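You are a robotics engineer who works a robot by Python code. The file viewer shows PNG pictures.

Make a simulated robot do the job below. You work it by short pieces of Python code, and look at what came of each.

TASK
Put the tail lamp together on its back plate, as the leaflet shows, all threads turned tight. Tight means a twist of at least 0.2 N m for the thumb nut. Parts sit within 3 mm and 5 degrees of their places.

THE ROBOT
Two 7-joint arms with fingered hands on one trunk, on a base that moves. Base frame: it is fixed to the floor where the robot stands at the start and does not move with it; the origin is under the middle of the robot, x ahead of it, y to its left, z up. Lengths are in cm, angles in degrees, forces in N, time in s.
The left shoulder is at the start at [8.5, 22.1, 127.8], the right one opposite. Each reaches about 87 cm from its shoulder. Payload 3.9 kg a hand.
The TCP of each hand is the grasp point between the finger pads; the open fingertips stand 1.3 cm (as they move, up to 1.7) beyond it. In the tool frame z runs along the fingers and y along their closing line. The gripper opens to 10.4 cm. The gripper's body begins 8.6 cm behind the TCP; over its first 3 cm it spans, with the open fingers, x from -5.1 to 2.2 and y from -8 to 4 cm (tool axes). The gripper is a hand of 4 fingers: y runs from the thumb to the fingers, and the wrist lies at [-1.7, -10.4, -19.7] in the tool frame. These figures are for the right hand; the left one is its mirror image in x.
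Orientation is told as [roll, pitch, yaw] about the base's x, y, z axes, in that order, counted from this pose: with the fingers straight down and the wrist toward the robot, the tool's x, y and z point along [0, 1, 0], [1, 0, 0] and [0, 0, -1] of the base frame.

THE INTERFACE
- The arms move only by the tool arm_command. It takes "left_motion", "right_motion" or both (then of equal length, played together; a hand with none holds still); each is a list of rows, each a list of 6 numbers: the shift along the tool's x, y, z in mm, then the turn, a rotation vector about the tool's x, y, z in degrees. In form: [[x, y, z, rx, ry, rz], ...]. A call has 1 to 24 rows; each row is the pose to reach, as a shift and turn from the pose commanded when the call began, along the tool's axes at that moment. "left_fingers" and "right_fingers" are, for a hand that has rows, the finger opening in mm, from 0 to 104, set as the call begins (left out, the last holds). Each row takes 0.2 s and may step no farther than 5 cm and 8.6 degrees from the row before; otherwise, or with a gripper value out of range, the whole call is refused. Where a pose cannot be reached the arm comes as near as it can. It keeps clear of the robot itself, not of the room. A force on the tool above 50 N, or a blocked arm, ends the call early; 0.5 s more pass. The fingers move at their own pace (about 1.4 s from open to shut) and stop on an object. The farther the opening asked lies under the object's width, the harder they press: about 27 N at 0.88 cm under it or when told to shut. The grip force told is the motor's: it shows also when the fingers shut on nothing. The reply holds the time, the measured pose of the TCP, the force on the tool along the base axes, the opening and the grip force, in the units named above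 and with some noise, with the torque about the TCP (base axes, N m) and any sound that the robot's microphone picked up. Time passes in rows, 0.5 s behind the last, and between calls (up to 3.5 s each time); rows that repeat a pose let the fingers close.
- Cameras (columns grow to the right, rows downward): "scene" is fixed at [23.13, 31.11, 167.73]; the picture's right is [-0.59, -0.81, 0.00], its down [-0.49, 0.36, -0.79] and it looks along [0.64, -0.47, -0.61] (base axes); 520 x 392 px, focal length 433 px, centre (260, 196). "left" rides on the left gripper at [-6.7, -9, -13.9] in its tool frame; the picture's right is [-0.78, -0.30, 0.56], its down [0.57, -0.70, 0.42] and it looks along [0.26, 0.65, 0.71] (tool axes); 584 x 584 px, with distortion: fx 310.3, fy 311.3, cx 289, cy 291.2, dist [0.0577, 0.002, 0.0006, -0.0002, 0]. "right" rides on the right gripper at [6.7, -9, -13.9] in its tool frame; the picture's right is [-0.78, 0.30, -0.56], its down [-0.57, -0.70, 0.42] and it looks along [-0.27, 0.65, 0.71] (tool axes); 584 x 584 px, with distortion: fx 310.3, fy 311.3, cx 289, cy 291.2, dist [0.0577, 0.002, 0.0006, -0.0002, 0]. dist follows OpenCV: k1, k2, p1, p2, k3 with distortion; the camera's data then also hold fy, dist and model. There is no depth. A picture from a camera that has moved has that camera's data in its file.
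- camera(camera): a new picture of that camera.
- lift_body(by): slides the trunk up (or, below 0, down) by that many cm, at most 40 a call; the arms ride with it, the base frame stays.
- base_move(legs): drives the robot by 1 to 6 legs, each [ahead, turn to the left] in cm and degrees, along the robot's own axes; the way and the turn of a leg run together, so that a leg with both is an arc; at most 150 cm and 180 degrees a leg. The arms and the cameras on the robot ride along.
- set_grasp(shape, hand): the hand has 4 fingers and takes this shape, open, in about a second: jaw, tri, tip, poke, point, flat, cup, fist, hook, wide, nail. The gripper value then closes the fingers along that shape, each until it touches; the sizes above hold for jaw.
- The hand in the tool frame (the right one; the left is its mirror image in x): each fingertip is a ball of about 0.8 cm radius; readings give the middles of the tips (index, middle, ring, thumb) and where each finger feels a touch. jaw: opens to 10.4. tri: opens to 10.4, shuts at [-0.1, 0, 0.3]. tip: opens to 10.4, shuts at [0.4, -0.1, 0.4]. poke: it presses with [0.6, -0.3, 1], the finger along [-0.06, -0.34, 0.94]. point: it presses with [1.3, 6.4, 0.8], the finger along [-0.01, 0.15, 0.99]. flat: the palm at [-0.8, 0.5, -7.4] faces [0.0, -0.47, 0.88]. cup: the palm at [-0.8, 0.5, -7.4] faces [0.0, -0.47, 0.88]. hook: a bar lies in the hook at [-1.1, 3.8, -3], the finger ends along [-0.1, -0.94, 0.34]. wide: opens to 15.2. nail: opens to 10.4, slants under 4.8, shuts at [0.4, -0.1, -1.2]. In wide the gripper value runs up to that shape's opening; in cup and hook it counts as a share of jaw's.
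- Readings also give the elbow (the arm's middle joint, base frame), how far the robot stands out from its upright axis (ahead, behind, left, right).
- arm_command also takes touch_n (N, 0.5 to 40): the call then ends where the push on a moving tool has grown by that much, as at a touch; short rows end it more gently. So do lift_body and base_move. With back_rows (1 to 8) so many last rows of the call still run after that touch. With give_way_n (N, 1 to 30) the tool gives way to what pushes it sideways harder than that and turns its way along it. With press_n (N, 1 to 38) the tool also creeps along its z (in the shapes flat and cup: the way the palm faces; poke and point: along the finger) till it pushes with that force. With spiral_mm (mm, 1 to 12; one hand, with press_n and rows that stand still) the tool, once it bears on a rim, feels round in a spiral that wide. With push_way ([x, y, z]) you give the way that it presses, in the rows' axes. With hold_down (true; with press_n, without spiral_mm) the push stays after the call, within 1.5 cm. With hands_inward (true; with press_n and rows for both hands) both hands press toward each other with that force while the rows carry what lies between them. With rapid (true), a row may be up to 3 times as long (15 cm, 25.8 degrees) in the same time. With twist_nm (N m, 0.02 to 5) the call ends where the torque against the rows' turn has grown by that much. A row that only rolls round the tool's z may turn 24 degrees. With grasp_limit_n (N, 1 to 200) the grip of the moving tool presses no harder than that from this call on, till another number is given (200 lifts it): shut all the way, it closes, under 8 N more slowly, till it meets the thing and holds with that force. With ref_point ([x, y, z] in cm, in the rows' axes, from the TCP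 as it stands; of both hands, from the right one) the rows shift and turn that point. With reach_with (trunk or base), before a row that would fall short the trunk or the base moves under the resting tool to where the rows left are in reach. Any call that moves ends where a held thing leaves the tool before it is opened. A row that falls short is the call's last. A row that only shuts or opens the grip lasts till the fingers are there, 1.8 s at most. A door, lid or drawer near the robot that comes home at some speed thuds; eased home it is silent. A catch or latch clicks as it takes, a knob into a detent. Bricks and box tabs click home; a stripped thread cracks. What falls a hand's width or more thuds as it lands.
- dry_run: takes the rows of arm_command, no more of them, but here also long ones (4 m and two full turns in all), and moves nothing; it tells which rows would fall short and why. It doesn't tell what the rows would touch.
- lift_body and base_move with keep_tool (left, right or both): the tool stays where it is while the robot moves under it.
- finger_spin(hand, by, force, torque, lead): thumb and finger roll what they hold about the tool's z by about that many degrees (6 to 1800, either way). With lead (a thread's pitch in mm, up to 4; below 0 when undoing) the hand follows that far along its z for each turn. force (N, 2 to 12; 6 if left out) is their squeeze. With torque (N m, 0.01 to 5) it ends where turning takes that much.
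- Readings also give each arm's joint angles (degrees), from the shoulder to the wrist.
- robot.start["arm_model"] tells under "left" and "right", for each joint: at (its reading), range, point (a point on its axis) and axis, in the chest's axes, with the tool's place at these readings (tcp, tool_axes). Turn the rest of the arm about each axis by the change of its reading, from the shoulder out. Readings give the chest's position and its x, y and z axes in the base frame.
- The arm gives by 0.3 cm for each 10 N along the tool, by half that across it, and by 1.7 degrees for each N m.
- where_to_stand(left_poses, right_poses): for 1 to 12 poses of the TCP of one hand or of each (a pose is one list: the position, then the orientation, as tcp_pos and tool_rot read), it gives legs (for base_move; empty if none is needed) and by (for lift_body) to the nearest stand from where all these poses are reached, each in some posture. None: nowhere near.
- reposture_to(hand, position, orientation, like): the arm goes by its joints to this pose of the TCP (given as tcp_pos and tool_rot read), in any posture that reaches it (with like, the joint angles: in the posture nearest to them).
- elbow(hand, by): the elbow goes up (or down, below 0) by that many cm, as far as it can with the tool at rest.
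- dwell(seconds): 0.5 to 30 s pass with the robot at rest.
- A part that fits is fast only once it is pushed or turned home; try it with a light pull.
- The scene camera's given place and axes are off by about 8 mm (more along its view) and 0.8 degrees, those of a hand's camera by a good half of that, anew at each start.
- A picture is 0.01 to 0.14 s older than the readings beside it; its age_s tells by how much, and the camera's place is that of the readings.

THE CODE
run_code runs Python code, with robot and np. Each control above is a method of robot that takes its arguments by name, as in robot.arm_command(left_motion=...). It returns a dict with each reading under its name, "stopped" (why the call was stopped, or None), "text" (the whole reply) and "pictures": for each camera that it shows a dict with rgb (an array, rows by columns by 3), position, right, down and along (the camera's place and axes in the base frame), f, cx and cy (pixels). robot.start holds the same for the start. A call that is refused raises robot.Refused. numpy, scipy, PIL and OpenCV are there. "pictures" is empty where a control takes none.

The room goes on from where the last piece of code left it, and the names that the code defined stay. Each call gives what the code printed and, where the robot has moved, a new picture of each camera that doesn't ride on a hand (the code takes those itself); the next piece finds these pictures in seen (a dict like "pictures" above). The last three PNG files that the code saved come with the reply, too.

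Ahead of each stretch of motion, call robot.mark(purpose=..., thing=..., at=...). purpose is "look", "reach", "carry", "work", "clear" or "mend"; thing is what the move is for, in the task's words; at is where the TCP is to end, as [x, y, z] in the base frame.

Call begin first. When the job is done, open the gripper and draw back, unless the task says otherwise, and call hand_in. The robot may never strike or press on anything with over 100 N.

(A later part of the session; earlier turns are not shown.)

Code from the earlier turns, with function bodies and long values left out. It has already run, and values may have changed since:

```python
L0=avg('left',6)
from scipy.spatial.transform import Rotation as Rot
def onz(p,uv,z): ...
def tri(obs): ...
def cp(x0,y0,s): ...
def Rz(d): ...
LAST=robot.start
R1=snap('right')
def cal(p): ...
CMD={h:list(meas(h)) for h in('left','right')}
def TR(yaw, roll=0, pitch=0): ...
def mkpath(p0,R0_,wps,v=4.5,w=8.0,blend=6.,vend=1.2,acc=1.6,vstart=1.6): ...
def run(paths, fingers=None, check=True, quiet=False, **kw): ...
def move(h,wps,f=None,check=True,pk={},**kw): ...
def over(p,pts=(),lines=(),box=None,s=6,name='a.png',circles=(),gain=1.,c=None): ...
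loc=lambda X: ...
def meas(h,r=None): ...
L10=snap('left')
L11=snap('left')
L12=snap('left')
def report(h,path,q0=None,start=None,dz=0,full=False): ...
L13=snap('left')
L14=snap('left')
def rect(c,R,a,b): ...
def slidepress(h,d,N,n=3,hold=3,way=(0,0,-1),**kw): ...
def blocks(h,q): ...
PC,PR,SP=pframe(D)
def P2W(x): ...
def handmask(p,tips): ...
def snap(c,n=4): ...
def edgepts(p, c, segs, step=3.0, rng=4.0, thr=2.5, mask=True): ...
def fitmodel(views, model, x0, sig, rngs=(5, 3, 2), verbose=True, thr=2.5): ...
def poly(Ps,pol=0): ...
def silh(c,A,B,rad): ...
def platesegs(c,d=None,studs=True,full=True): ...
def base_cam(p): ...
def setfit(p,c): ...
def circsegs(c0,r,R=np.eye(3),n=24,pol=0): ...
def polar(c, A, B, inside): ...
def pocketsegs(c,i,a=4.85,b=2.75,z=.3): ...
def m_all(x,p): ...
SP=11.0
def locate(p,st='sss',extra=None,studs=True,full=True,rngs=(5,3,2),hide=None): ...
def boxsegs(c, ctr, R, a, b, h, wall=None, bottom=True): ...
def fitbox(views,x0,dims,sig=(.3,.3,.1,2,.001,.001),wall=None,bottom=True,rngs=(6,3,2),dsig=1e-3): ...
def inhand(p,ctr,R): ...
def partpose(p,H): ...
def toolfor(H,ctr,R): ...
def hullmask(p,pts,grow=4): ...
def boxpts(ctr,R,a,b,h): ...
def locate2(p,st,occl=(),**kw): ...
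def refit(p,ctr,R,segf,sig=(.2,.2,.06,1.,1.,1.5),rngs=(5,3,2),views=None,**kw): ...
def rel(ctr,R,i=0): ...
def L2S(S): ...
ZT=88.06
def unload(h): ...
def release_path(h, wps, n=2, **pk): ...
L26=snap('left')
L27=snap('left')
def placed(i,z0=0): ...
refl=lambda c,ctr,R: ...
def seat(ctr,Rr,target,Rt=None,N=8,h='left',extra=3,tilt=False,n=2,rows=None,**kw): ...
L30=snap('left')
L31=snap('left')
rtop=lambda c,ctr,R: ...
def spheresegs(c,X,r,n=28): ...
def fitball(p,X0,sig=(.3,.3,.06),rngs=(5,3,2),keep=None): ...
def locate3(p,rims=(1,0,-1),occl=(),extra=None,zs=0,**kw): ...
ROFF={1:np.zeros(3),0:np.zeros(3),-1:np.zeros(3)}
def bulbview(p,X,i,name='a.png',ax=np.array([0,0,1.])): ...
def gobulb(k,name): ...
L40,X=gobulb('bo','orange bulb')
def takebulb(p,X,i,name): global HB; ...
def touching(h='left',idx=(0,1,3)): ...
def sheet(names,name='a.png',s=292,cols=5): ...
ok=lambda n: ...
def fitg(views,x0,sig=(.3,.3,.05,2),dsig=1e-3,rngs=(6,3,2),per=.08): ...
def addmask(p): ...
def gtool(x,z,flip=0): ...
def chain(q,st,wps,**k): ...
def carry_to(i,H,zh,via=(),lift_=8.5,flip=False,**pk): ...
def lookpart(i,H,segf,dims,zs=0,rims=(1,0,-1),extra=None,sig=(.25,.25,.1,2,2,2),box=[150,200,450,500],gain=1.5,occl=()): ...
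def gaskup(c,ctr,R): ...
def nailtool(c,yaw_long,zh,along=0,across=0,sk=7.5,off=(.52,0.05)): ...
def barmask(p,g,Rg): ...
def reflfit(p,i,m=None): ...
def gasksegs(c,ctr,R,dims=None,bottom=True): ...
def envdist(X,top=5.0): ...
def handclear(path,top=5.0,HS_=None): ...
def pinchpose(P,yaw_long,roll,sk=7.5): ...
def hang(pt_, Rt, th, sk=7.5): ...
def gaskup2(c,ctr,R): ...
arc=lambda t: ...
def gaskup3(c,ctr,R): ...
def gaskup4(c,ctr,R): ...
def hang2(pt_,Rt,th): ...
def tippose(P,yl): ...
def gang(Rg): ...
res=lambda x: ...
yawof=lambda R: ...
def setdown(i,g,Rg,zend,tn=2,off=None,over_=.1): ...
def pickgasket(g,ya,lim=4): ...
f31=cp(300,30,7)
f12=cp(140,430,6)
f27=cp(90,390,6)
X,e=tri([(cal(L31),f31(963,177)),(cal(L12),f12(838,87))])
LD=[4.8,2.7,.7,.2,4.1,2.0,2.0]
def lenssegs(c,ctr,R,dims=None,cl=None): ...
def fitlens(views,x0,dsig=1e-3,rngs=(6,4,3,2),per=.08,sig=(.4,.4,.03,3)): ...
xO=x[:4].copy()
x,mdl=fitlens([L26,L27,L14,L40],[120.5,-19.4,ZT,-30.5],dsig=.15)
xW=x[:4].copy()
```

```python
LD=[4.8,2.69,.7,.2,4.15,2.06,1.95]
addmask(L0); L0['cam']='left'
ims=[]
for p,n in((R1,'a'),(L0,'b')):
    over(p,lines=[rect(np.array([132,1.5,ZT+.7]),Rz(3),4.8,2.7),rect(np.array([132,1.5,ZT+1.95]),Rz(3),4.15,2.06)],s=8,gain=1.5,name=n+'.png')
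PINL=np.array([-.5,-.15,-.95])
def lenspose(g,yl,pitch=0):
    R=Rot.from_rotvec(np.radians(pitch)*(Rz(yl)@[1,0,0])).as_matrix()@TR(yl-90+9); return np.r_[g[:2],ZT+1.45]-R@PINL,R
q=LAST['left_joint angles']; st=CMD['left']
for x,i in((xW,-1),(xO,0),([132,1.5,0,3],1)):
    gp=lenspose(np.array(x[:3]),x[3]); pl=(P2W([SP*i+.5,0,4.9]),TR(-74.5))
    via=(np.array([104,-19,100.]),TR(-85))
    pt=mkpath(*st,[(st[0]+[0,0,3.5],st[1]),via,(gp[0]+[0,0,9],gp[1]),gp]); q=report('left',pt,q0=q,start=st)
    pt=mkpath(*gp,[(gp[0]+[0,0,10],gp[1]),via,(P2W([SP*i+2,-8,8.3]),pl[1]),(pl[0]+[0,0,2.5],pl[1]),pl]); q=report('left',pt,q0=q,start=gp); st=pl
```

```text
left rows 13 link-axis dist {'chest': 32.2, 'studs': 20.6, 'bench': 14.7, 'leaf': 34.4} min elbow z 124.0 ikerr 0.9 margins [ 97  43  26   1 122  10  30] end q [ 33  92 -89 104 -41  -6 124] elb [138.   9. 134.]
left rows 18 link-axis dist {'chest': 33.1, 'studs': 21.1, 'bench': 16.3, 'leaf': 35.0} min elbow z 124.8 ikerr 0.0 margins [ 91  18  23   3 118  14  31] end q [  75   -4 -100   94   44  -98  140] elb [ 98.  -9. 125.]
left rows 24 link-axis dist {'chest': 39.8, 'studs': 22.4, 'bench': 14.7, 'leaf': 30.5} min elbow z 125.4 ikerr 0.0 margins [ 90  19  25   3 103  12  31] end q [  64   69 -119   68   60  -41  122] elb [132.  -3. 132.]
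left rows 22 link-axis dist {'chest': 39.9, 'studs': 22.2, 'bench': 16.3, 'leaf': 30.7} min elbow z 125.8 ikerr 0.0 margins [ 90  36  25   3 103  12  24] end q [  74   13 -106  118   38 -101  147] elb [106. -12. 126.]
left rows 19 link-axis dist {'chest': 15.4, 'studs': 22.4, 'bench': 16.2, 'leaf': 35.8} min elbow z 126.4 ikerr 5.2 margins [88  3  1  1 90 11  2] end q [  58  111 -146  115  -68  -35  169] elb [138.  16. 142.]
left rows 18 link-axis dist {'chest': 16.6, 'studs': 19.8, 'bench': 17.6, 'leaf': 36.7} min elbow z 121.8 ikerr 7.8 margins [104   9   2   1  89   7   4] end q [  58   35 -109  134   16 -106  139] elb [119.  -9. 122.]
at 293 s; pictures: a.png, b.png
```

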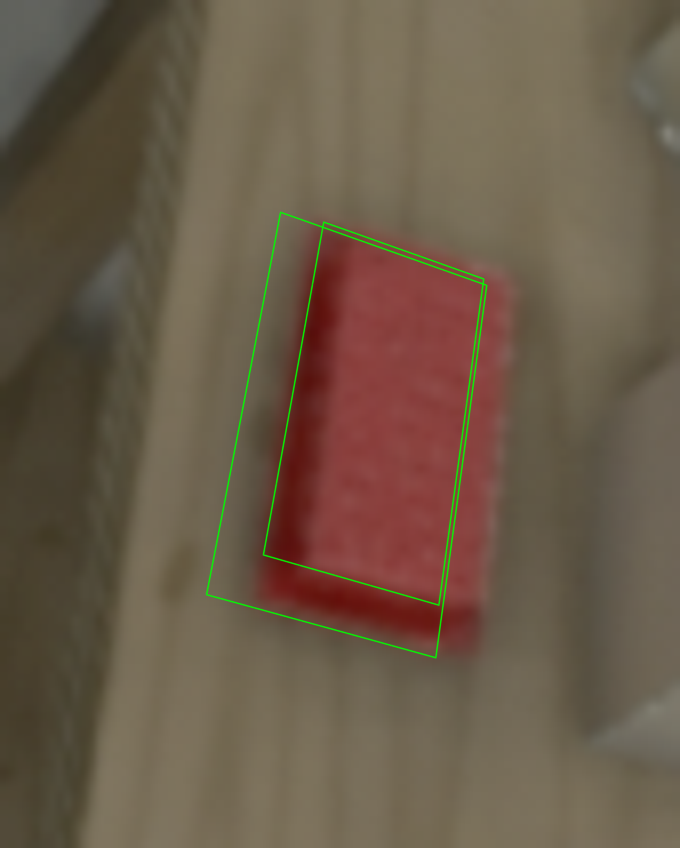

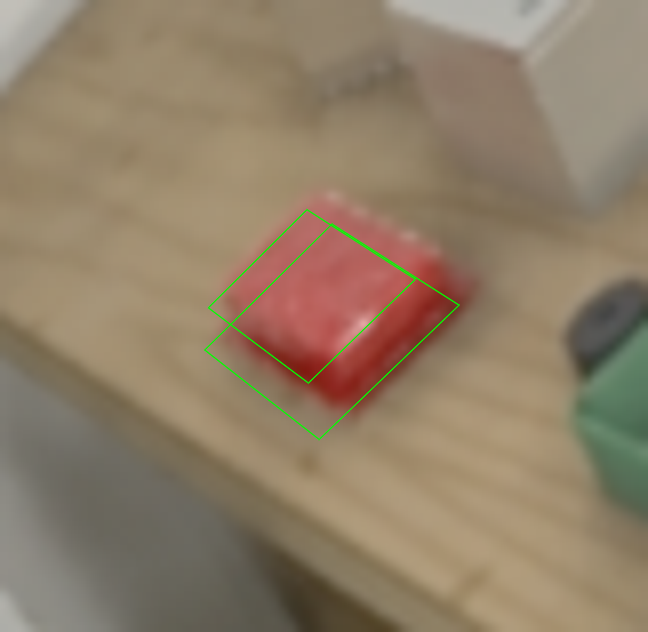

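```python
xR=np.array([132.2,.4,ZT,1.])
q0=[74,13,-106,118,38,-101,147]; st=(P2W([.5,0,4.9]),TR(-74.5))
for dz in(0,6,10):
  for flip in(0,-180):
    print('dz',dz,'flip',flip)
    gp=lenspose(xR[:3],xR[3]+flip); pl=(P2W([SP+.5,0,4.9]),TR(-74.5))
    s0=(st[0]+[0,0,dz],st[1])
    vs=[(np.array([104,-20,100.]),TR(-105 if flip else -85)),(np.array([126,-14,100.]),TR(-175 if flip else -85))]
    pt=mkpath(*s0,[(st[0]+[0,0,max(dz,3.5)+.1],st[1])]+vs+[(gp[0]+[0,0,9],gp[1]),gp]); q=report('left',pt,q0=q0,start=s0,dz=dz)
    pt=mkpath(*gp,[(gp[0]+[0,0,10],gp[1])]+vs[::-1]+[(P2W([SP+2,-8,8.3]),pl[1]),(pl[0]+[0,0,2.5],pl[1]),pl]); q=report('left',pt,q0=q,start=gp,dz=dz)
```

```text
dz 0 flip 0
left rows 20 link-axis dist {'chest': 16.1, 'studs': 22.4, 'bench': 15.7, 'leaf': 35.6} min elbow z 126.1 ikerr 9.3 margins [88  1  1  2 88 11  2] end q [  60  111 -146  114  -70  -33  169] elb [138.  16. 142.]
left rows 18 link-axis dist {'chest': 17.3, 'studs': 19.0, 'bench': 17.2, 'leaf': 35.4} min elbow z 116.8 ikerr 0.0 margins [103   9   2   1  87   3   3] end q [  45   35 -100  132    6 -109  127] elb [121.  -4. 117.]
dz 0 flip -180
left rows 31 link-axis dist {'chest': 33.1, 'studs': 22.2, 'bench': 14.7, 'leaf': 34.2} min elbow z 126.1 ikerr 2.0 margins [62 37  1  3 20 11 20] end q [  85   88 -143  115  111  -55 -151] elb [136.   3. 141.]
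left rows 30 link-axis dist {'chest': 33.8, 'studs': 20.0, 'bench': 16.3, 'leaf': 34.2} min elbow z 123.3 ikerr 0.0 margins [60 35  1  4 19  8 21] end q [  62   34 -111  135   19 -104  142] elb [118. -10. 123.]
dz 6 flip 0
left rows 19 link-axis dist {'chest': 16.0, 'studs': 23.2, 'bench': 15.7, 'leaf': 35.5} min elbow z 132.1 ikerr 1.1 margins [89 26  1 11 93 14  1] end q [  44   95 -136  104  -64  -42  171] elb [139.  10. 142.]
left rows 18 link-axis dist {'chest': 17.3, 'studs': 20.3, 'bench': 17.2, 'leaf': 35.4} min elbow z 125.4 ikerr 0.5 margins [105  27  13  11  94  13   1] end q [  54   32 -113  124   11 -100  140] elb [119.  -7. 125.]
dz 6 flip -180
left rows 30 link-axis dist {'chest': 32.7, 'studs': 23.3, 'bench': 14.7, 'leaf': 34.2} min elbow z 132.3 ikerr 0.0 margins [85 40  9 10 89 14 25] end q [ 29  85 -86  85 -74  67  10] elb [138.   8. 137.]
left rows 30 link-axis dist {'chest': 33.5, 'studs': 20.7, 'bench': 16.3, 'leaf': 34.2} min elbow z 132.3 ikerr 0.0 margins [79 46  3 13 89 20 15] end q [  73   25 -124  126   24  -93  156] elb [113. -12. 132.]
dz 10 flip 0
left rows 20 link-axis dist {'chest': 16.0, 'studs': 24.0, 'bench': 15.7, 'leaf': 35.6} min elbow z 136.0 ikerr 1.5 margins [91 39  1 15 98 14  1] end q [  30   89 -122   97  -63  -42  171] elb [139.  11. 142.]
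left rows 18 link-axis dist {'chest': 17.3, 'studs': 20.5, 'bench': 17.2, 'leaf': 35.4} min elbow z 125.8 ikerr 0.5 margins [94 37 28 18 98 16  1] end q [  45   31 -110  116    4  -96  136] elb [119.  -4. 126.]
dz 10 flip -180
left rows 30 link-axis dist {'chest': 32.3, 'studs': 24.5, 'bench': 14.7, 'leaf': 34.3} min elbow z 135.4 ikerr 0.0 margins [74 39  8 14 80 15 25] end q [ 14  76 -68  77 -83  71   9] elb [137.  10. 135.]
left rows 30 link-axis dist {'chest': 33.1, 'studs': 20.7, 'bench': 16.3, 'leaf': 34.2} min elbow z 133.8 ikerr 0.0 margins [74 45  2 19 81 23 14] end q [  69   22 -127  119   21  -90  157] elb [112. -11. 134.]
at 293 s; pictures: none, as the robot has not moved
```

```python
def lenspose2(P,yl,roll):
    R=Rot.from_rotvec(np.radians(roll)*(Rz(yl)@[0,1,0])).as_matrix()@TR(yl-90+9); return np.array(P)-R@PINL,R
for dz in(0,5,9):
  for roll in(15,25,35):
    print('dz',dz,'roll',roll)
    gp=lenspose2(np.r_[xR[:2],ZT+1.45],xR[3],roll); pl=lenspose2(P2W([SP,0,5.8]),6.5,roll)
    s0=(st[0]+[0,0,dz],st[1])
    vs=[(np.array([104,-21,99.]),pl[1]),(np.array([128,-14,100.]),gp[1])]
    pt=mkpath(*s0,[(st[0]+[0,0,max(dz,3.5)+.1],st[1])]+vs+[(gp[0]+[0,0,9],gp[1]),gp]); q=report('left',pt,q0=q0,start=s0,dz=dz)
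    pt=mkpath(*gp,[(gp[0]+[0,0,9],gp[1])]+vs[::-1]+[(P2W([SP+1,-8,8.]),pl[1]),(pl[0]+[0,0,2.5],pl[1]),pl]); q=report('left',pt,q0=q,start=gp,dz=dz)
```

```text
dz 0 roll 15
left rows 20 link-axis dist {'chest': 29.3, 'studs': 21.5, 'bench': 23.3, 'leaf': 34.4} min elbow z 126.2 ikerr 35.6 margins [ 71   1   1   4 124  11  24] end q [  98  146 -146  128    0    0   67] elb [134.  30. 138.]
left rows 19 link-axis dist {'chest': 26.5, 'studs': 18.8, 'bench': 20.9, 'leaf': 34.4} min elbow z 130.6 ikerr 31.0 margins [ 74   1   1   1 125  26   6] end q [  78   37 -128  138   10  -87  165] elb [118. -12. 131.]
dz 0 roll 25
left rows 20 link-axis dist {'chest': 15.0, 'studs': 21.1, 'bench': 13.7, 'leaf': 34.3} min elbow z 126.2 ikerr 11.2 margins [68  4  1  4 79 11  1] end q [  60  109 -146  119   84   32   23] elb [138.  15. 141.]
left rows 19 link-axis dist {'chest': 16.2, 'studs': 17.6, 'bench': 15.1, 'leaf': 34.3} min elbow z 129.9 ikerr 13.7 margins [67 14  1  2 84 33  1] end q [  75   42 -132  137   -4  -81  171] elb [121. -11. 130.]
dz 0 roll 35
left rows 20 link-axis dist {'chest': 13.6, 'studs': 20.6, 'bench': 12.1, 'leaf': 34.3} min elbow z 123.6 ikerr 4.3 margins [  1  37  28   4 112  11   1] end q [-55  47  11  91 -51  41 127] elb [131.  37. 124.]
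left rows 19 link-axis dist {'chest': 14.8, 'studs': 16.5, 'bench': 13.5, 'leaf': 34.1} min elbow z 116.6 ikerr 1.1 margins [  1  46  58   5 108  47   1] end q [ 17  56 -88 134 -27 -65 136] elb [132.   8. 117.]
dz 5 roll 15
left rows 20 link-axis dist {'chest': 16.7, 'studs': 22.0, 'bench': 15.2, 'leaf': 34.4} min elbow z 131.0 ikerr 21.9 margins [52 26 16 11 57 14  1] end q [   2  101  -81   98 -101  -27  171] elb [139.  15. 142.]
left rows 19 link-axis dist {'chest': 17.9, 'studs': 18.8, 'bench': 16.6, 'leaf': 34.4} min elbow z 116.6 ikerr 21.7 margins [48 26 55 13 58 27  1] end q [ 16  42 -87 125 -19 -85 118] elb [127.   8. 117.]
dz 5 roll 25
left rows 20 link-axis dist {'chest': 15.0, 'studs': 21.7, 'bench': 13.7, 'leaf': 34.5} min elbow z 127.1 ikerr 9.7 margins [ 1 40 21 11 94 14  1] end q [-52  46   6  90 -56  30 123] elb [130.  36. 127.]
left rows 19 link-axis dist {'chest': 16.1, 'studs': 17.6, 'bench': 15.1, 'leaf': 34.3} min elbow z 119.1 ikerr 0.0 margins [  1  46  55  13 105  39   2] end q [ 19  48 -91 126 -23 -73 130] elb [129.   7. 119.]
dz 5 roll 35
left rows 20 link-axis dist {'chest': 13.9, 'studs': 21.3, 'bench': 12.1, 'leaf': 34.5} min elbow z 126.4 ikerr 1.3 margins [  5  40  22  11 113  15   1] end q [-49  48   2  83 -45  39 119] elb [131.  35. 126.]
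left rows 19 link-axis dist {'chest': 15.0, 'studs': 16.5, 'bench': 13.5, 'leaf': 34.1} min elbow z 121.2 ikerr 0.0 margins [  5  54  52  14 113  52   1] end q [ 21  54 -94 124 -31 -61 144] elb [131.   7. 121.]
dz 9 roll 15
left rows 20 link-axis dist {'chest': 16.6, 'studs': 23.1, 'bench': 15.1, 'leaf': 34.4} min elbow z 134.9 ikerr 18.8 margins [88 35 16 14 61 14  1] end q [  32   91 -119   90  -92  -35  171] elb [139.  11. 142.]
left rows 19 link-axis dist {'chest': 17.8, 'studs': 18.8, 'bench': 16.5, 'leaf': 34.4} min elbow z 127.4 ikerr 18.9 margins [102  35  16  18  60  30   1] end q [  48   39 -116  121   -6  -83  148] elb [123.  -5. 127.]
dz 9 roll 25
left rows 20 link-axis dist {'chest': 15.0, 'studs': 23.0, 'bench': 13.7, 'leaf': 34.5} min elbow z 128.4 ikerr 2.3 margins [  8  40  20  14 105  14   1] end q [-47  43   1  82 -54  30 116] elb [129.  35. 128.]
left rows 19 link-axis dist {'chest': 16.2, 'studs': 17.6, 'bench': 15.1, 'leaf': 34.3} min elbow z 123.1 ikerr 0.0 margins [  7  53  49  20 105  43   1] end q [ 23  47 -97 119 -24 -69 138] elb [128.   5. 123.]
dz 9 roll 35
left rows 20 link-axis dist {'chest': 14.0, 'studs': 22.8, 'bench': 12.1, 'leaf': 34.5} min elbow z 127.5 ikerr 0.7 margins [ 12  40  21  14 109  15   1] end q [-42  44   0  75 -44  40 114] elb [130.  33. 128.]
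left rows 19 link-axis dist {'chest': 15.1, 'studs': 16.5, 'bench': 13.5, 'leaf': 34.1} min elbow z 124.0 ikerr 0.0 margins [ 11  61  51  22 107  55   1] end q [ 20  51 -95 116 -34 -58 149] elb [130.   7. 124.]
at 293 s; pictures: none, as the robot has not moved
```

```python
gp=lenspose(xW[:3],xW[3]); hov=(gp[0]+[0,0,3.2],gp[1])
pt=release_path('left',[(3.2,),(np.array([94,-20,98.5]),TR(-92)),(np.array([113,-22.5,97]),TR(-108)),hov],n=2,vend=1.,vstart=1.2,v=4.5,blend=5)
q=report('left',pt); handclear(pt[5:])
robot.mark(purpose='reach',thing='white lens',at=list(gp[0]))
r=run({'left':pt},{'left':63}); print(LAST['left_fingertips'])
def lensfit(p,g,Rg,sig=(.3,.3,.02,.1,.1,2),rngs=(5,3,2)):
    cl=Rg.T@(cal(p)['position']-g); sf=lambda c,ctr,R: lenssegs(c,ctr,R,cl=cl)
    g,Rg=refit(p,np.array(g),Rg,sf,sig=sig,rngs=rngs); return g,Rg,L2S(sf(cal(p),g,Rg))
L102=snap('left'); gW,RgW,ls=lensfit(L102,np.r_[xW[:2],ZT],Rz(xW[3])); print(gW,yawof(RgW))
over(L102,lines=ls,box=[0,0,584,584],s=2,gain=1.3);
```

```text
left rows 15 link-axis dist {'chest': 33.9, 'studs': 19.3, 'bench': 17.9, 'leaf': 31.5} min elbow z 123.4 ikerr 0.0 margins [ 96  49  28   4 130  10  30] end q [ 41  97 -96 110 -33  -6 118] elb [138.  10. 137.]
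  hand clearance {'table': 5.5, 'refl': 5.0, 'board': 9.9, 'stud': 4.7, 'leaf': 10.5, 'wall': 24.6}
t 296.9 stopped: None base [88.52, 25.73, -93.2] chest [88.49, 25.75, 133.82]
  left [121.21, -19.43, 91.69] [-0.1, 0.1, -112.1] F [0.1, 0.3, -0.2] T [-0.02, 0.0, -0.02] gap 6.3 gf 0.1 q [39.9, 97.3, -94.6, 110.2, -34.3, -6.3, 119.1] elb [138.2, 9.54, 136.58]
  + left joints allow a turn about the tool's z of [0.0, -130.0]
  err [ 0.14  0.12 -0.18] [ 0.07 -0.06  0.01]
[[-1.03, 3.91, -0.22], [1.1, -0.29, -4.63], [2.98, -0.75, -5.4], [0.03, -4.02, -0.27]]
  fit n=86 inl=85 med=0.10 x [-0.085, 0.04, -0.01, 0.008, -0.01, 0.155] sd [0.01, 0.01, 0.02, 0.1, 0.1, 0.21]
[120.44 -19.22  88.05] -30.805026778476666
at 297 s; pictures: scene, a.png
```

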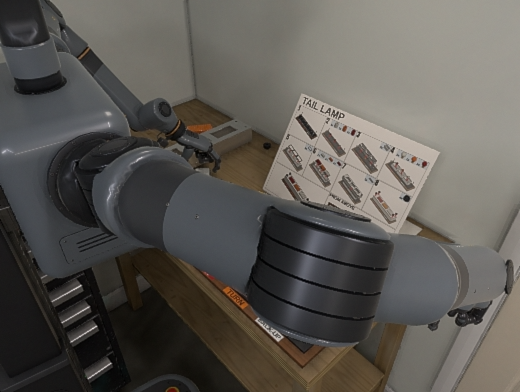

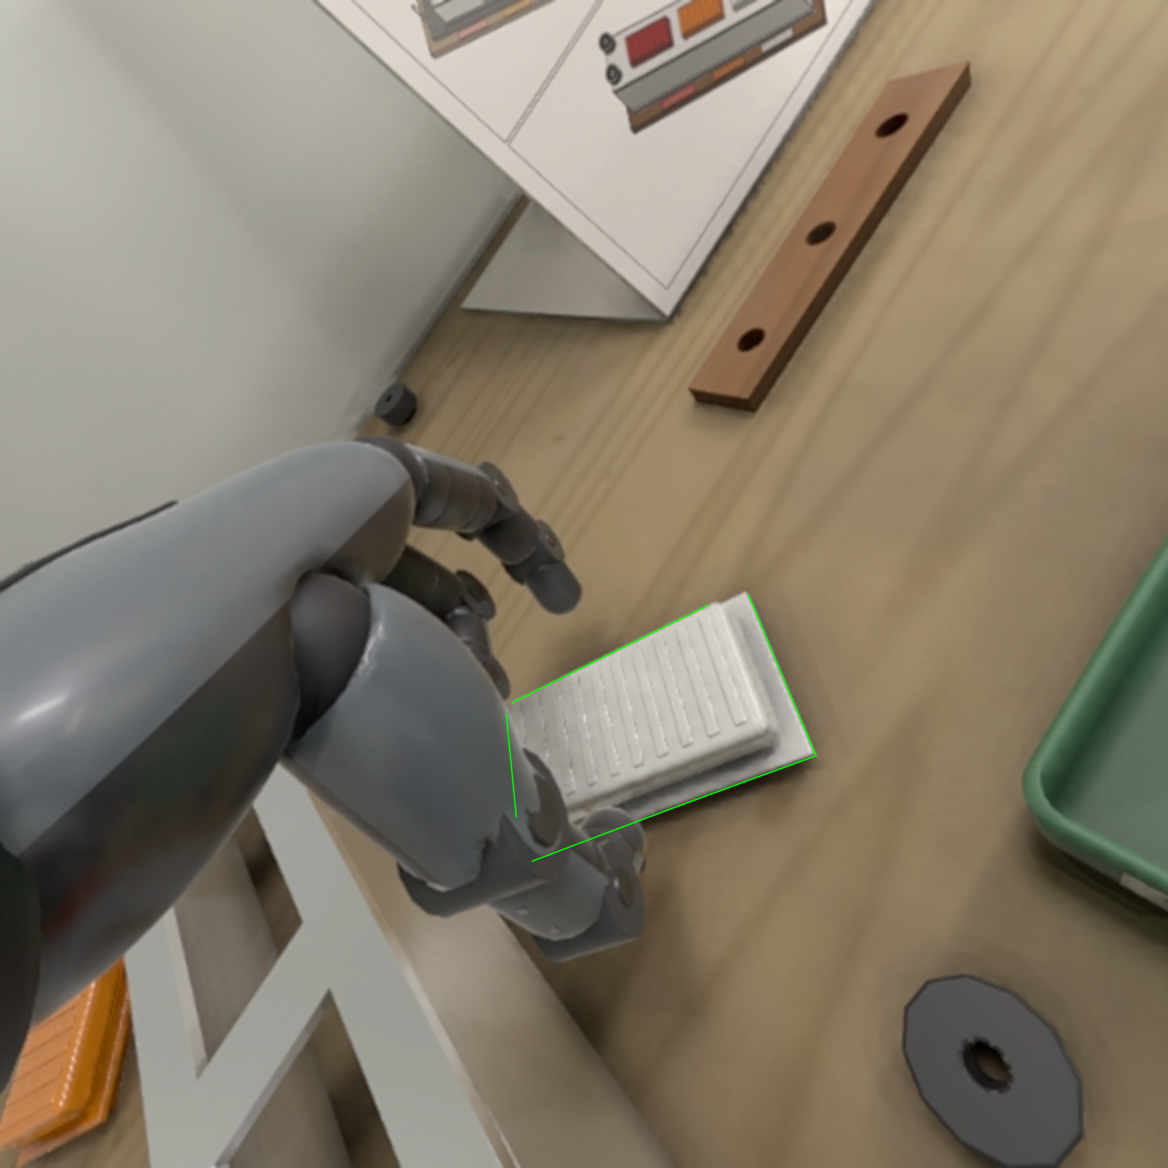

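```python
gp=lenspose(gW,yawof(RgW))
r=move('left',[(gp[0]+[0,0,1.8],gp[1]),gp],f=48,grasp_limit_n=9,touch_n=4,pk=dict(v=.7,vend=.3,blend=.5,acc=.15,vstart=.4))
a,Ra=meas('left'); print(LAST['left_fingertips'],[(RgW.T@(a+Ra@np.array(t)-gW)).round(2) for t in LAST['left_fingertips']])
L103=snap('left'); over(L103,lines=L2S(lenssegs(cal(L103),gW,RgW)),box=[180,240,420,480],s=4,gain=1.3);
```

```text
rows 7
t 298.7 stopped: None base [88.52, 25.73, -93.2] chest [88.5, 25.74, 133.81]
  left [121.08, -19.57, 88.58] [-0.1, 0.1, -112.0] F [0.4, -0.4, -0.3] T [0.03, 0.01, 0.01] gap 4.8 gf 0.1 q [31.7, 92.2, -87.5, 105.2, -38.3, -6.6, 121.3] elb [137.97, 9.56, 133.92]
  + left joints allow a turn about the tool's z of [0.0, -140.0]
  err [ 0.18  0.06 -0.02] [ 0.11  0.04 -0.12]
[[-0.99, 3.12, -1.23], [1.1, -0.29, -4.63], [2.98, -0.75, -5.4], [-0.05, -3.29, -1.22]] [array([ 0.15, -3.16,  1.71]), array([1.7 , 0.53, 5.12]), array([3.48, 1.27, 5.88]), array([0.09, 3.32, 1.71])]
at 299 s; pictures: scene, a.png
```

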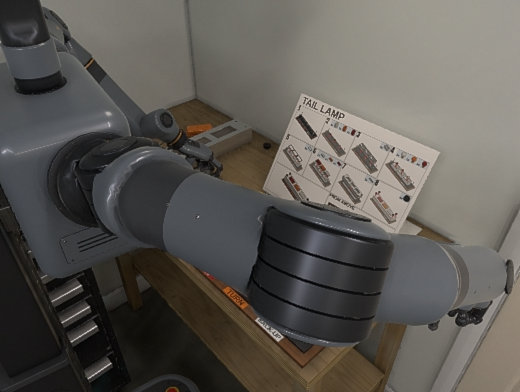

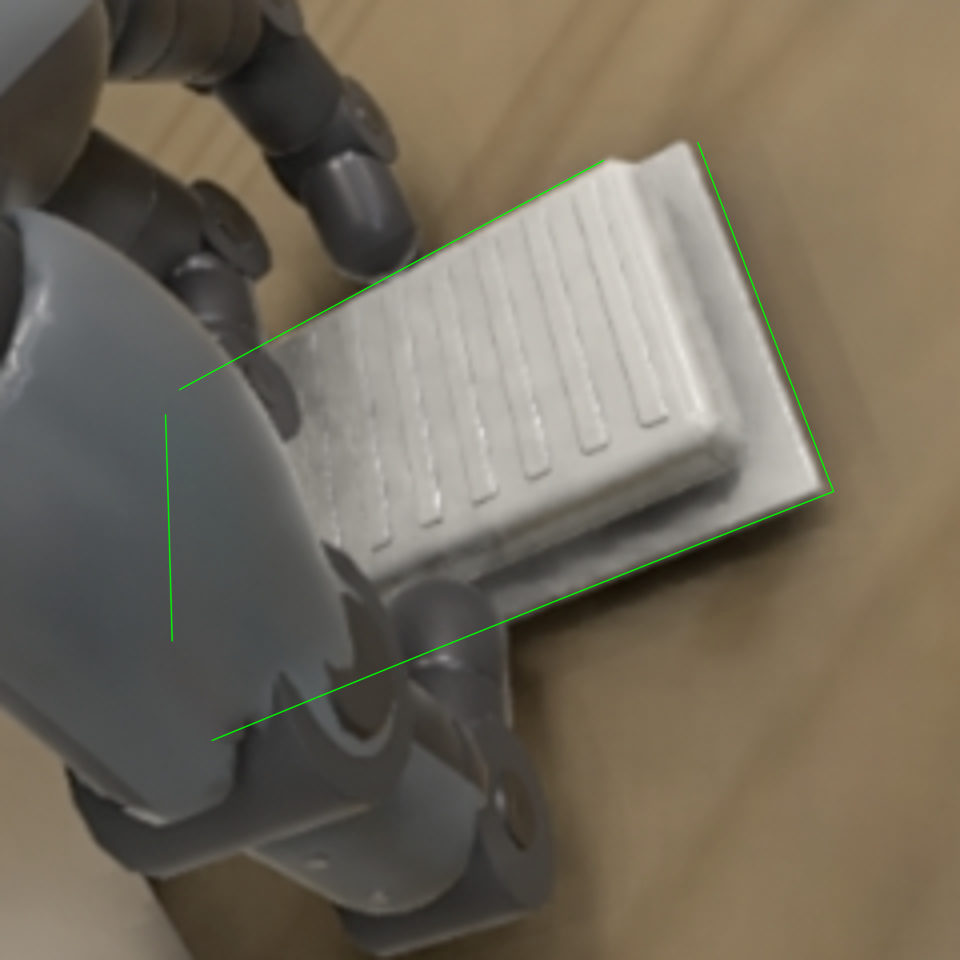

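```python
def shutlens(g,Rg,dz=-.15):
    p0,R_=CMD['left']
    r=run({'left':[(p0+[0,0,dz],R_)]*4},{'left':0},grasp_limit_n=8,check=False); a,Ra=meas('left')
    p=snap('left'); g,Rg,ls=lensfit(p,g,Rg,sig=(.3,.3,.05,.5,.5,2)); print(LAST['left_fingertips'],g,yawof(Rg),[(Rg.T@(a+Ra@np.array(t)-g)).round(2) for t in LAST['left_touch'] if t is not None])
    over(p,lines=ls,box=[180,240,420,480],s=4,gain=1.3); return p,inhand(p,g,Rz(yawof(Rg)))
L104,Hh=shutlens(gW,RgW)
```

```text
t 299.9 stopped: None base [88.52, 25.73, -93.2] chest [88.49, 25.73, 133.81]
  left [121.01, -19.5, 88.37] [-0.1, 0.1, -112.0] F [-0.2, 0.5, -0.1] T [0.02, 0.0, -0.01] gap 4.04 gf 8.2 q [30.8, 91.9, -86.6, 104.8, -38.8, -6.5, 121.6] elb [138.29, 9.24, 133.55]
  + left_mean force [0.06, 0.07, -0.09]
  + left_touch [[-0.82, 2.17, -1.13], None, None, [-0.15, -2.21, -1.29]]
  + right_mean force [0.06, -0.28, -0.06]
  + left joints allow a turn about the tool's z of [0.0, -140.0]
  err [0.13 0.08 0.01] [ 0.05 -0.09 -0.1 ]
  fit n=64 inl=62 med=0.08 x [0.138, -0.045, -0.006, -0.024, -0.085, -1.012] sd [0.01, 0.03, 0.04, 0.43, 0.43, 0.27]
[[-1.03, 2.67, -1.21], [1.08, -0.29, -5.12], [2.93, -0.68, -5.97], [0.03, -2.76, -1.33]] [120.58 -19.26  88.04] -31.81731806791092 [array([ 0.07, -2.17,  1.49]), array([-0.02,  2.26,  1.66])]
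at 300 s; pictures: scene, a.png
```

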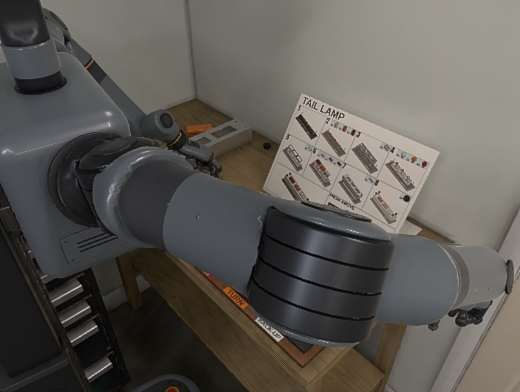

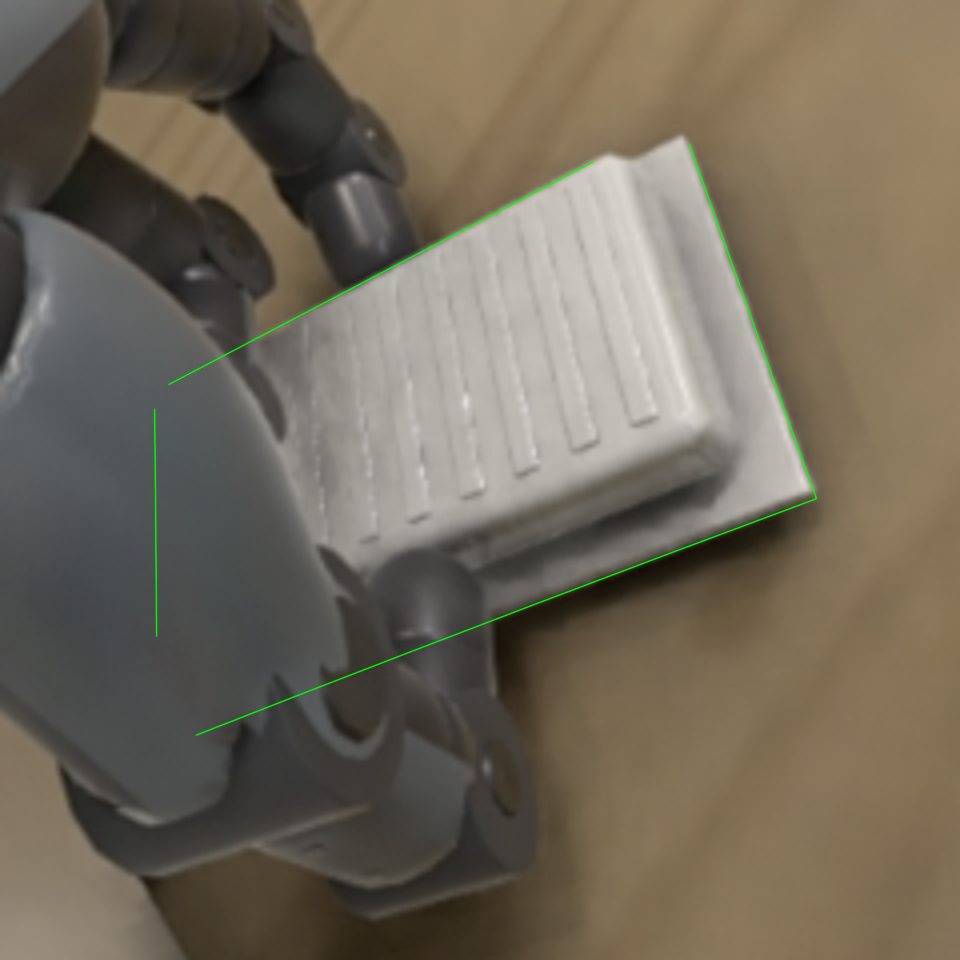

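```python
pt_,Rt=toolfor(Hh,P2W([-SP,0,5.5])+ROFF[-1]*0,PR); p0,R_=CMD['left']
wps=[(p0+[-.5,-.5,7.5],R_),(np.array([100,-22,97.5]),TR(-95)),(P2W([-SP+4,-8,8.]),Rt),(pt_+[0,0,1.7],Rt),(pt_,Rt)]
pk=dict(vstart=.8,vend=.6,blend=4,v=4.7); pt=mkpath(*CMD['left'],wps,**pk); report('left',pt)
print([(loc(p_+R__@Hh[0])).round(1).tolist() for p_,R__ in pt[-7:]])
robot.mark(purpose='carry',thing='white lens',at=list(pt_-[0,0,1.1]))
r=run({'left':pt})
GO={0:np.array([-.11,.03,4.04]),1:np.array([.08,0,4.05]),-1:np.array([-.01,-.03,4.05])}
gtop=lambda i: gasksegs({'position':P2W([0,20,20])},P2W(GO[i]+[SP*i,0,0]),PR)
DONE={}
def looklens(i,H,sig=(.25,.25,.12,1.5,2,2),box=[150,200,450,500],gain=1.3):
    p=snap('left',6); g,Rg=partpose(p,H); ex=[]
    for j in(1,0,-1):
        if j in DONE: ex+=gtop(j)[8:]
        elif j!=i: ex+=gtop(j)
    locate3(p,rims=(),occl=[boxpts(g,Rg,4.8,2.7,2)],extra=ex,zs=.35+(1.4 if DONE else 0))
    g,Rg=partpose(p,H); g,Rg,ls=lensfit(p,g,Rg,sig=sig); rel(g,Rg,i); print('  in hand',inhand(p,g,Rg)[0],H[0])
    over(p,lines=ls+L2S(gtop(i)),box=box,s=3.6,gain=gain); return p,g,Rg
L105,g,Rg=looklens(-1,Hh)
```

```text
left rows 18 link-axis dist {'chest': 32.4, 'studs': 20.6, 'bench': 15.4, 'leaf': 31.5} min elbow z 123.4 ikerr 0.0 margins [ 95  18  29  12 122  11  33] end q [  72   -4  -98   94   41 -102  138] elb [ 98.  -8. 123.]
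[[0.3, -10.6, 7.5], [-4.0, -9.2, 7.6], [-7.7, -6.7, 7.5], [-9.6, -3.3, 7.4], [-10.7, -0.8, 7.2], [-11.0, -0.0, 6.1], [-11.0, -0.0, 5.5]]
t 303.9 stopped: None base [88.52, 25.73, -93.2] chest [88.41, 25.81, 133.82]
  left [66.75, -8.56, 96.01] [-0.2, 0.1, -73.4] F [0.0, 0.2, -0.5] T [0.03, -0.02, -0.02] gap 3.91 gf 7.4 q [74.5, -4.2, -98.5, 94.8, 43.2, -101.8, 139.8] elb [97.83, -8.34, 124.13]
  + left_touch [[-0.83, 2.18, -1.24], None, None, [-0.16, -2.15, -1.37]]
  + left joints allow a turn about the tool's z of [170.0, -30.0]
  err [-0.09 -0.13  0.11] [-0.02  0.07  0.21]
  fit n=575 inl=540 med=0.21 x [-0.007, -0.003, -0.183, -0.131, -0.023, -0.072] sd [0.02, 0.02, 0.01, 0.05, 0.04, 0.02]
  fit n=71 inl=71 med=0.06 x [-0.055, -0.007, -0.052, 0.259, 0.718, 0.738] sd [0.02, 0.06, 0.07, 1.11, 0.61, 0.34]
  part in plate frame [-0.21  0.03  5.68] rot [0.4 0.8 1.1]
  in hand [-0.57  0.02  0.42] [-0.52  0.03  0.36]
at 304 s; pictures: scene, a.png
```

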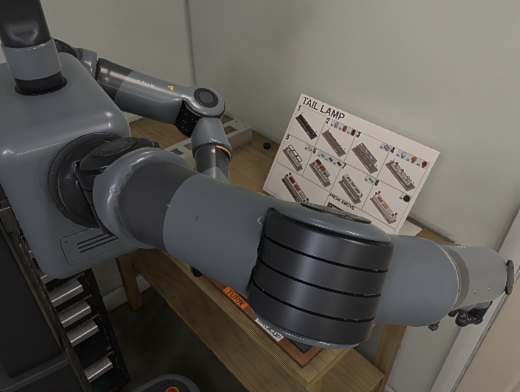

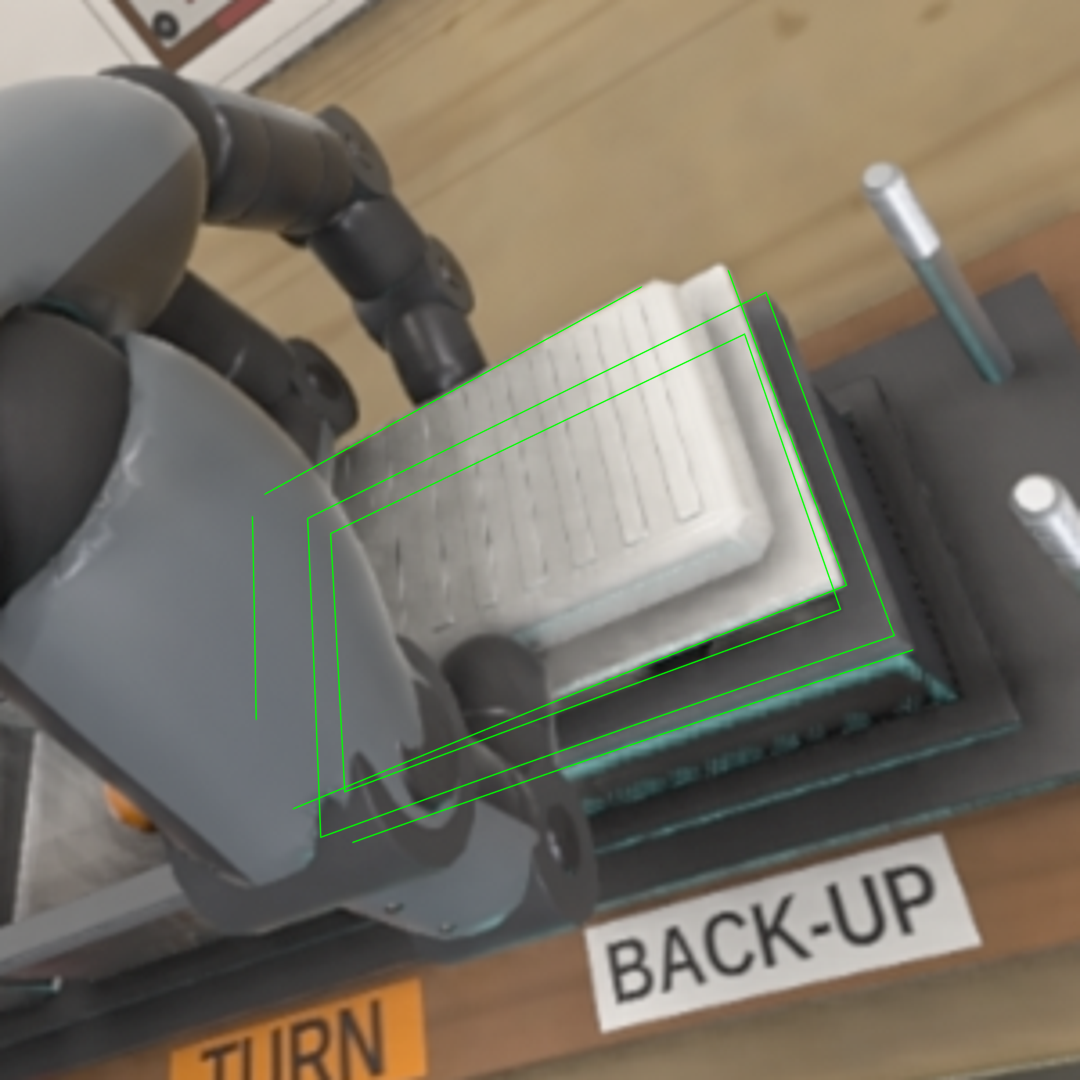

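```python
Hh=inhand(L105,g,Rg)
r=setdown(-1,g,Rg,4.37,tn=3,off=PR@np.array([0,-.02,0]))
L106,g,Rg=looklens(-1,Hh)
```

```text
rows 5
t 305.9 stopped: stopped in row 5 (left hand): the force on the tool changed by as much as was asked; the commanded pose now lies on the row's line, as far along as the tool got base [88.52, 25.73, -93.2] chest [88.41, 25.85, 133.85]
  left [66.87, -8.61, 94.78] [-0.2, 0.0, -74.5] F [0.2, 0.4, 0.0] T [-0.04, -0.02, 0.02] gap 3.92 gf 7.5 q [74.5, -4.1, -100.7, 94.1, 42.6, -99.3, 139.9] elb [98.04, -8.49, 124.16]
  + left_touch [[-0.93, 2.18, -1.11], None, None, [-0.24, -2.19, -1.42]]
  + left joints allow a turn about the tool's z of [170.0, -30.0]
  + stopped in row 5 (left hand) the force on the tool changed by as much as was asked; the commanded pose now lies on the row's line, as far along as the tool got
  went [ 0.18 -0.03 -1.24] wanted [ 0.21 -0.05 -1.31]
  fit n=565 inl=529 med=0.22 x [0.005, -0.062, -0.049, -0.129, -0.006, -0.02] sd [0.02, 0.02, 0.01, 0.05, 0.04, 0.02]
  fit n=71 inl=71 med=0.04 x [0.022, -0.008, 0.004, -0.134, -0.099, -0.069] sd [0.02, 0.06, 0.07, 1.11, 0.61, 0.33]
  part in plate frame [ 0.   -0.13  4.36] rot [0.2 0.7 0. ]
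  in hand [-0.55  0.03  0.41] [-0.57  0.02  0.42]
at 306 s; pictures: scene, a.png
```

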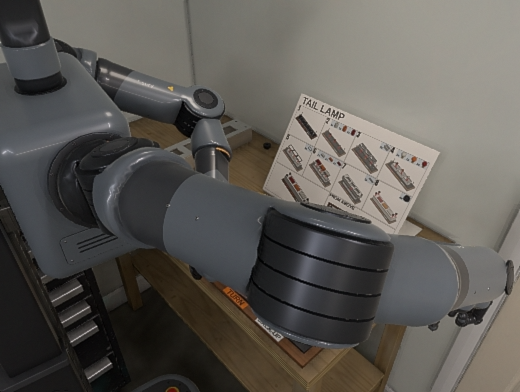

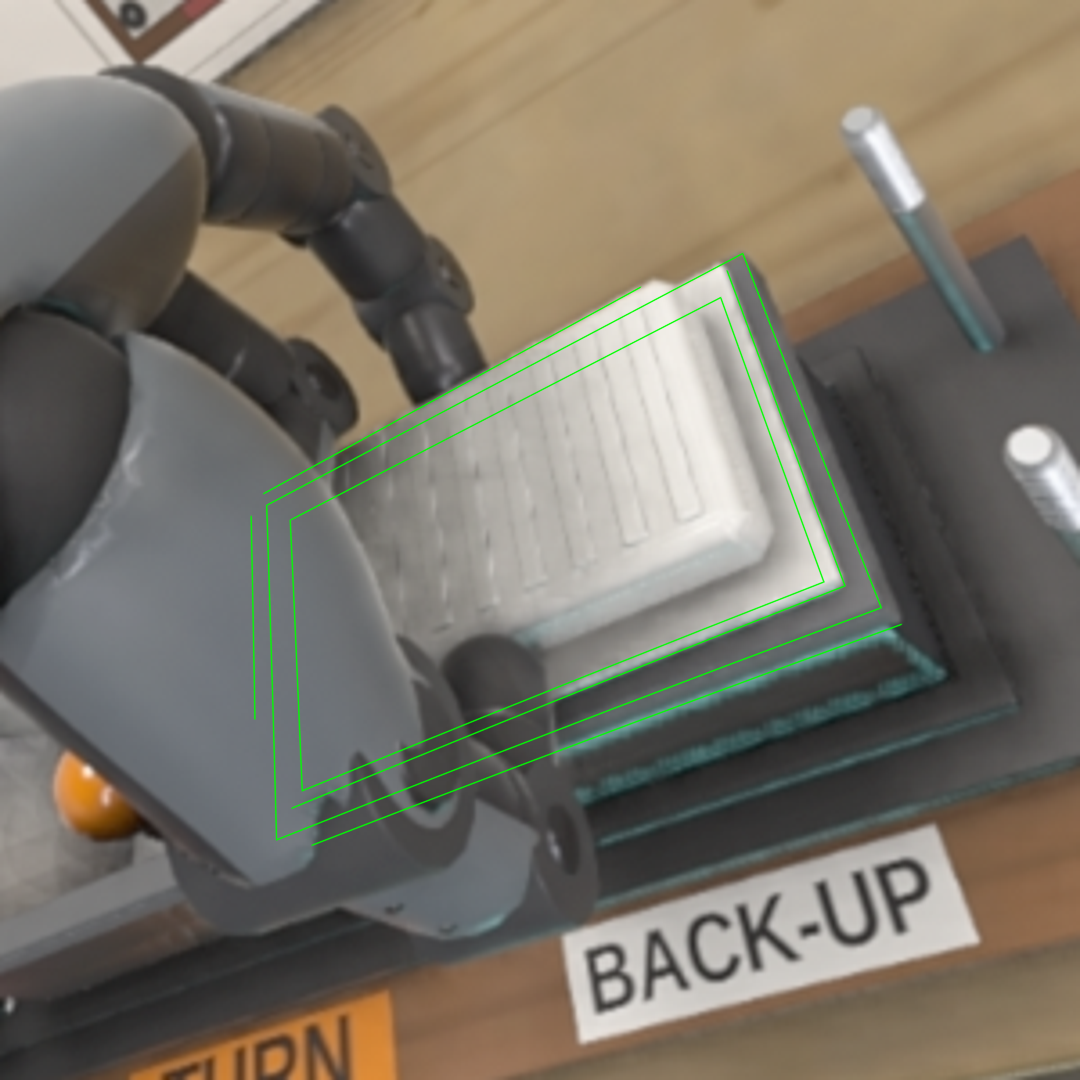

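```python
import inspect
robot.mark(purpose='work',thing='white lens',at=[66.86,-8.5,94.7])
r=slidepress('left',PR@np.array([0,.1,0]),10,n=2,hold=3)
print(r['text'][-400:])
p,g,Rg=looklens(-1,Hh)
```

```text
t 307.0 stopped: None base [88.52, 25.73, -93.2] chest [88.35, 25.95, 133.79]
  left [66.91, -8.75, 94.7] [-0.3, -0.2, -74.5] F [0.4, -0.4, 9.7] T [-0.08, 0.06, 0.01] gap 3.99 gf 8.5 q [74.3, -4.2, -100.9, 94.0, 42.2, -99.3, 140.2] elb [98.1, -8.39, 124.04]
  + left_mean force [0.1, -0.78, 8.16]
  + left_touch [[-1.07, 2.17, -0.94], None, None, [-0.15, -2.21, -1.26]]
  + right_mean force [0.25, 0.11, -0.42]
  + left joints allow a turn about the tool's z of [170.0, -30.0]
  moved [ 0.12 -0.01 -0.17] now [67.02 -8.69 94.67]
.0, 100.2, -124.5, 99.0, -102.5, 22.7, -140.4]
right_elbow: [38.39, 13.47, 143.01]
left joints allow a turn about the tool's z of: [170.0, -30.0]
trunk travel left (down, up): [-79.0, 15.0]
robot x, y, heading: [88.52, 25.73, -93.2]
stands out: [58.4, 23.5, 29.9, 56.5]
chest position: [88.35, 25.95, 133.79]
chest axes: [[-0.0567, -0.9984, 0.0004], [0.9984, -0.0567, -0.0002], [0.0002, 0.0004, 1.0]]
  fit n=554 inl=534 med=0.21 x [0.07, -0.11, -0.161, -0.129, -0.011, -0.021] sd [0.02, 0.02, 0.01, 0.05, 0.04, 0.02]
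  fit n=69 inl=69 med=0.05 x [0.033, -0.049, 0.043, -0.428, -0.184, -0.119] sd [0.02, 0.06, 0.07, 1.12, 0.62, 0.33]
  part in plate frame [ 0.01 -0.15  4.3 ] rot [-0.4  1.  -0. ]
  in hand [-0.55  0.07  0.37] [-0.57  0.02  0.42]
at 307 s; pictures: scene, a.png
```

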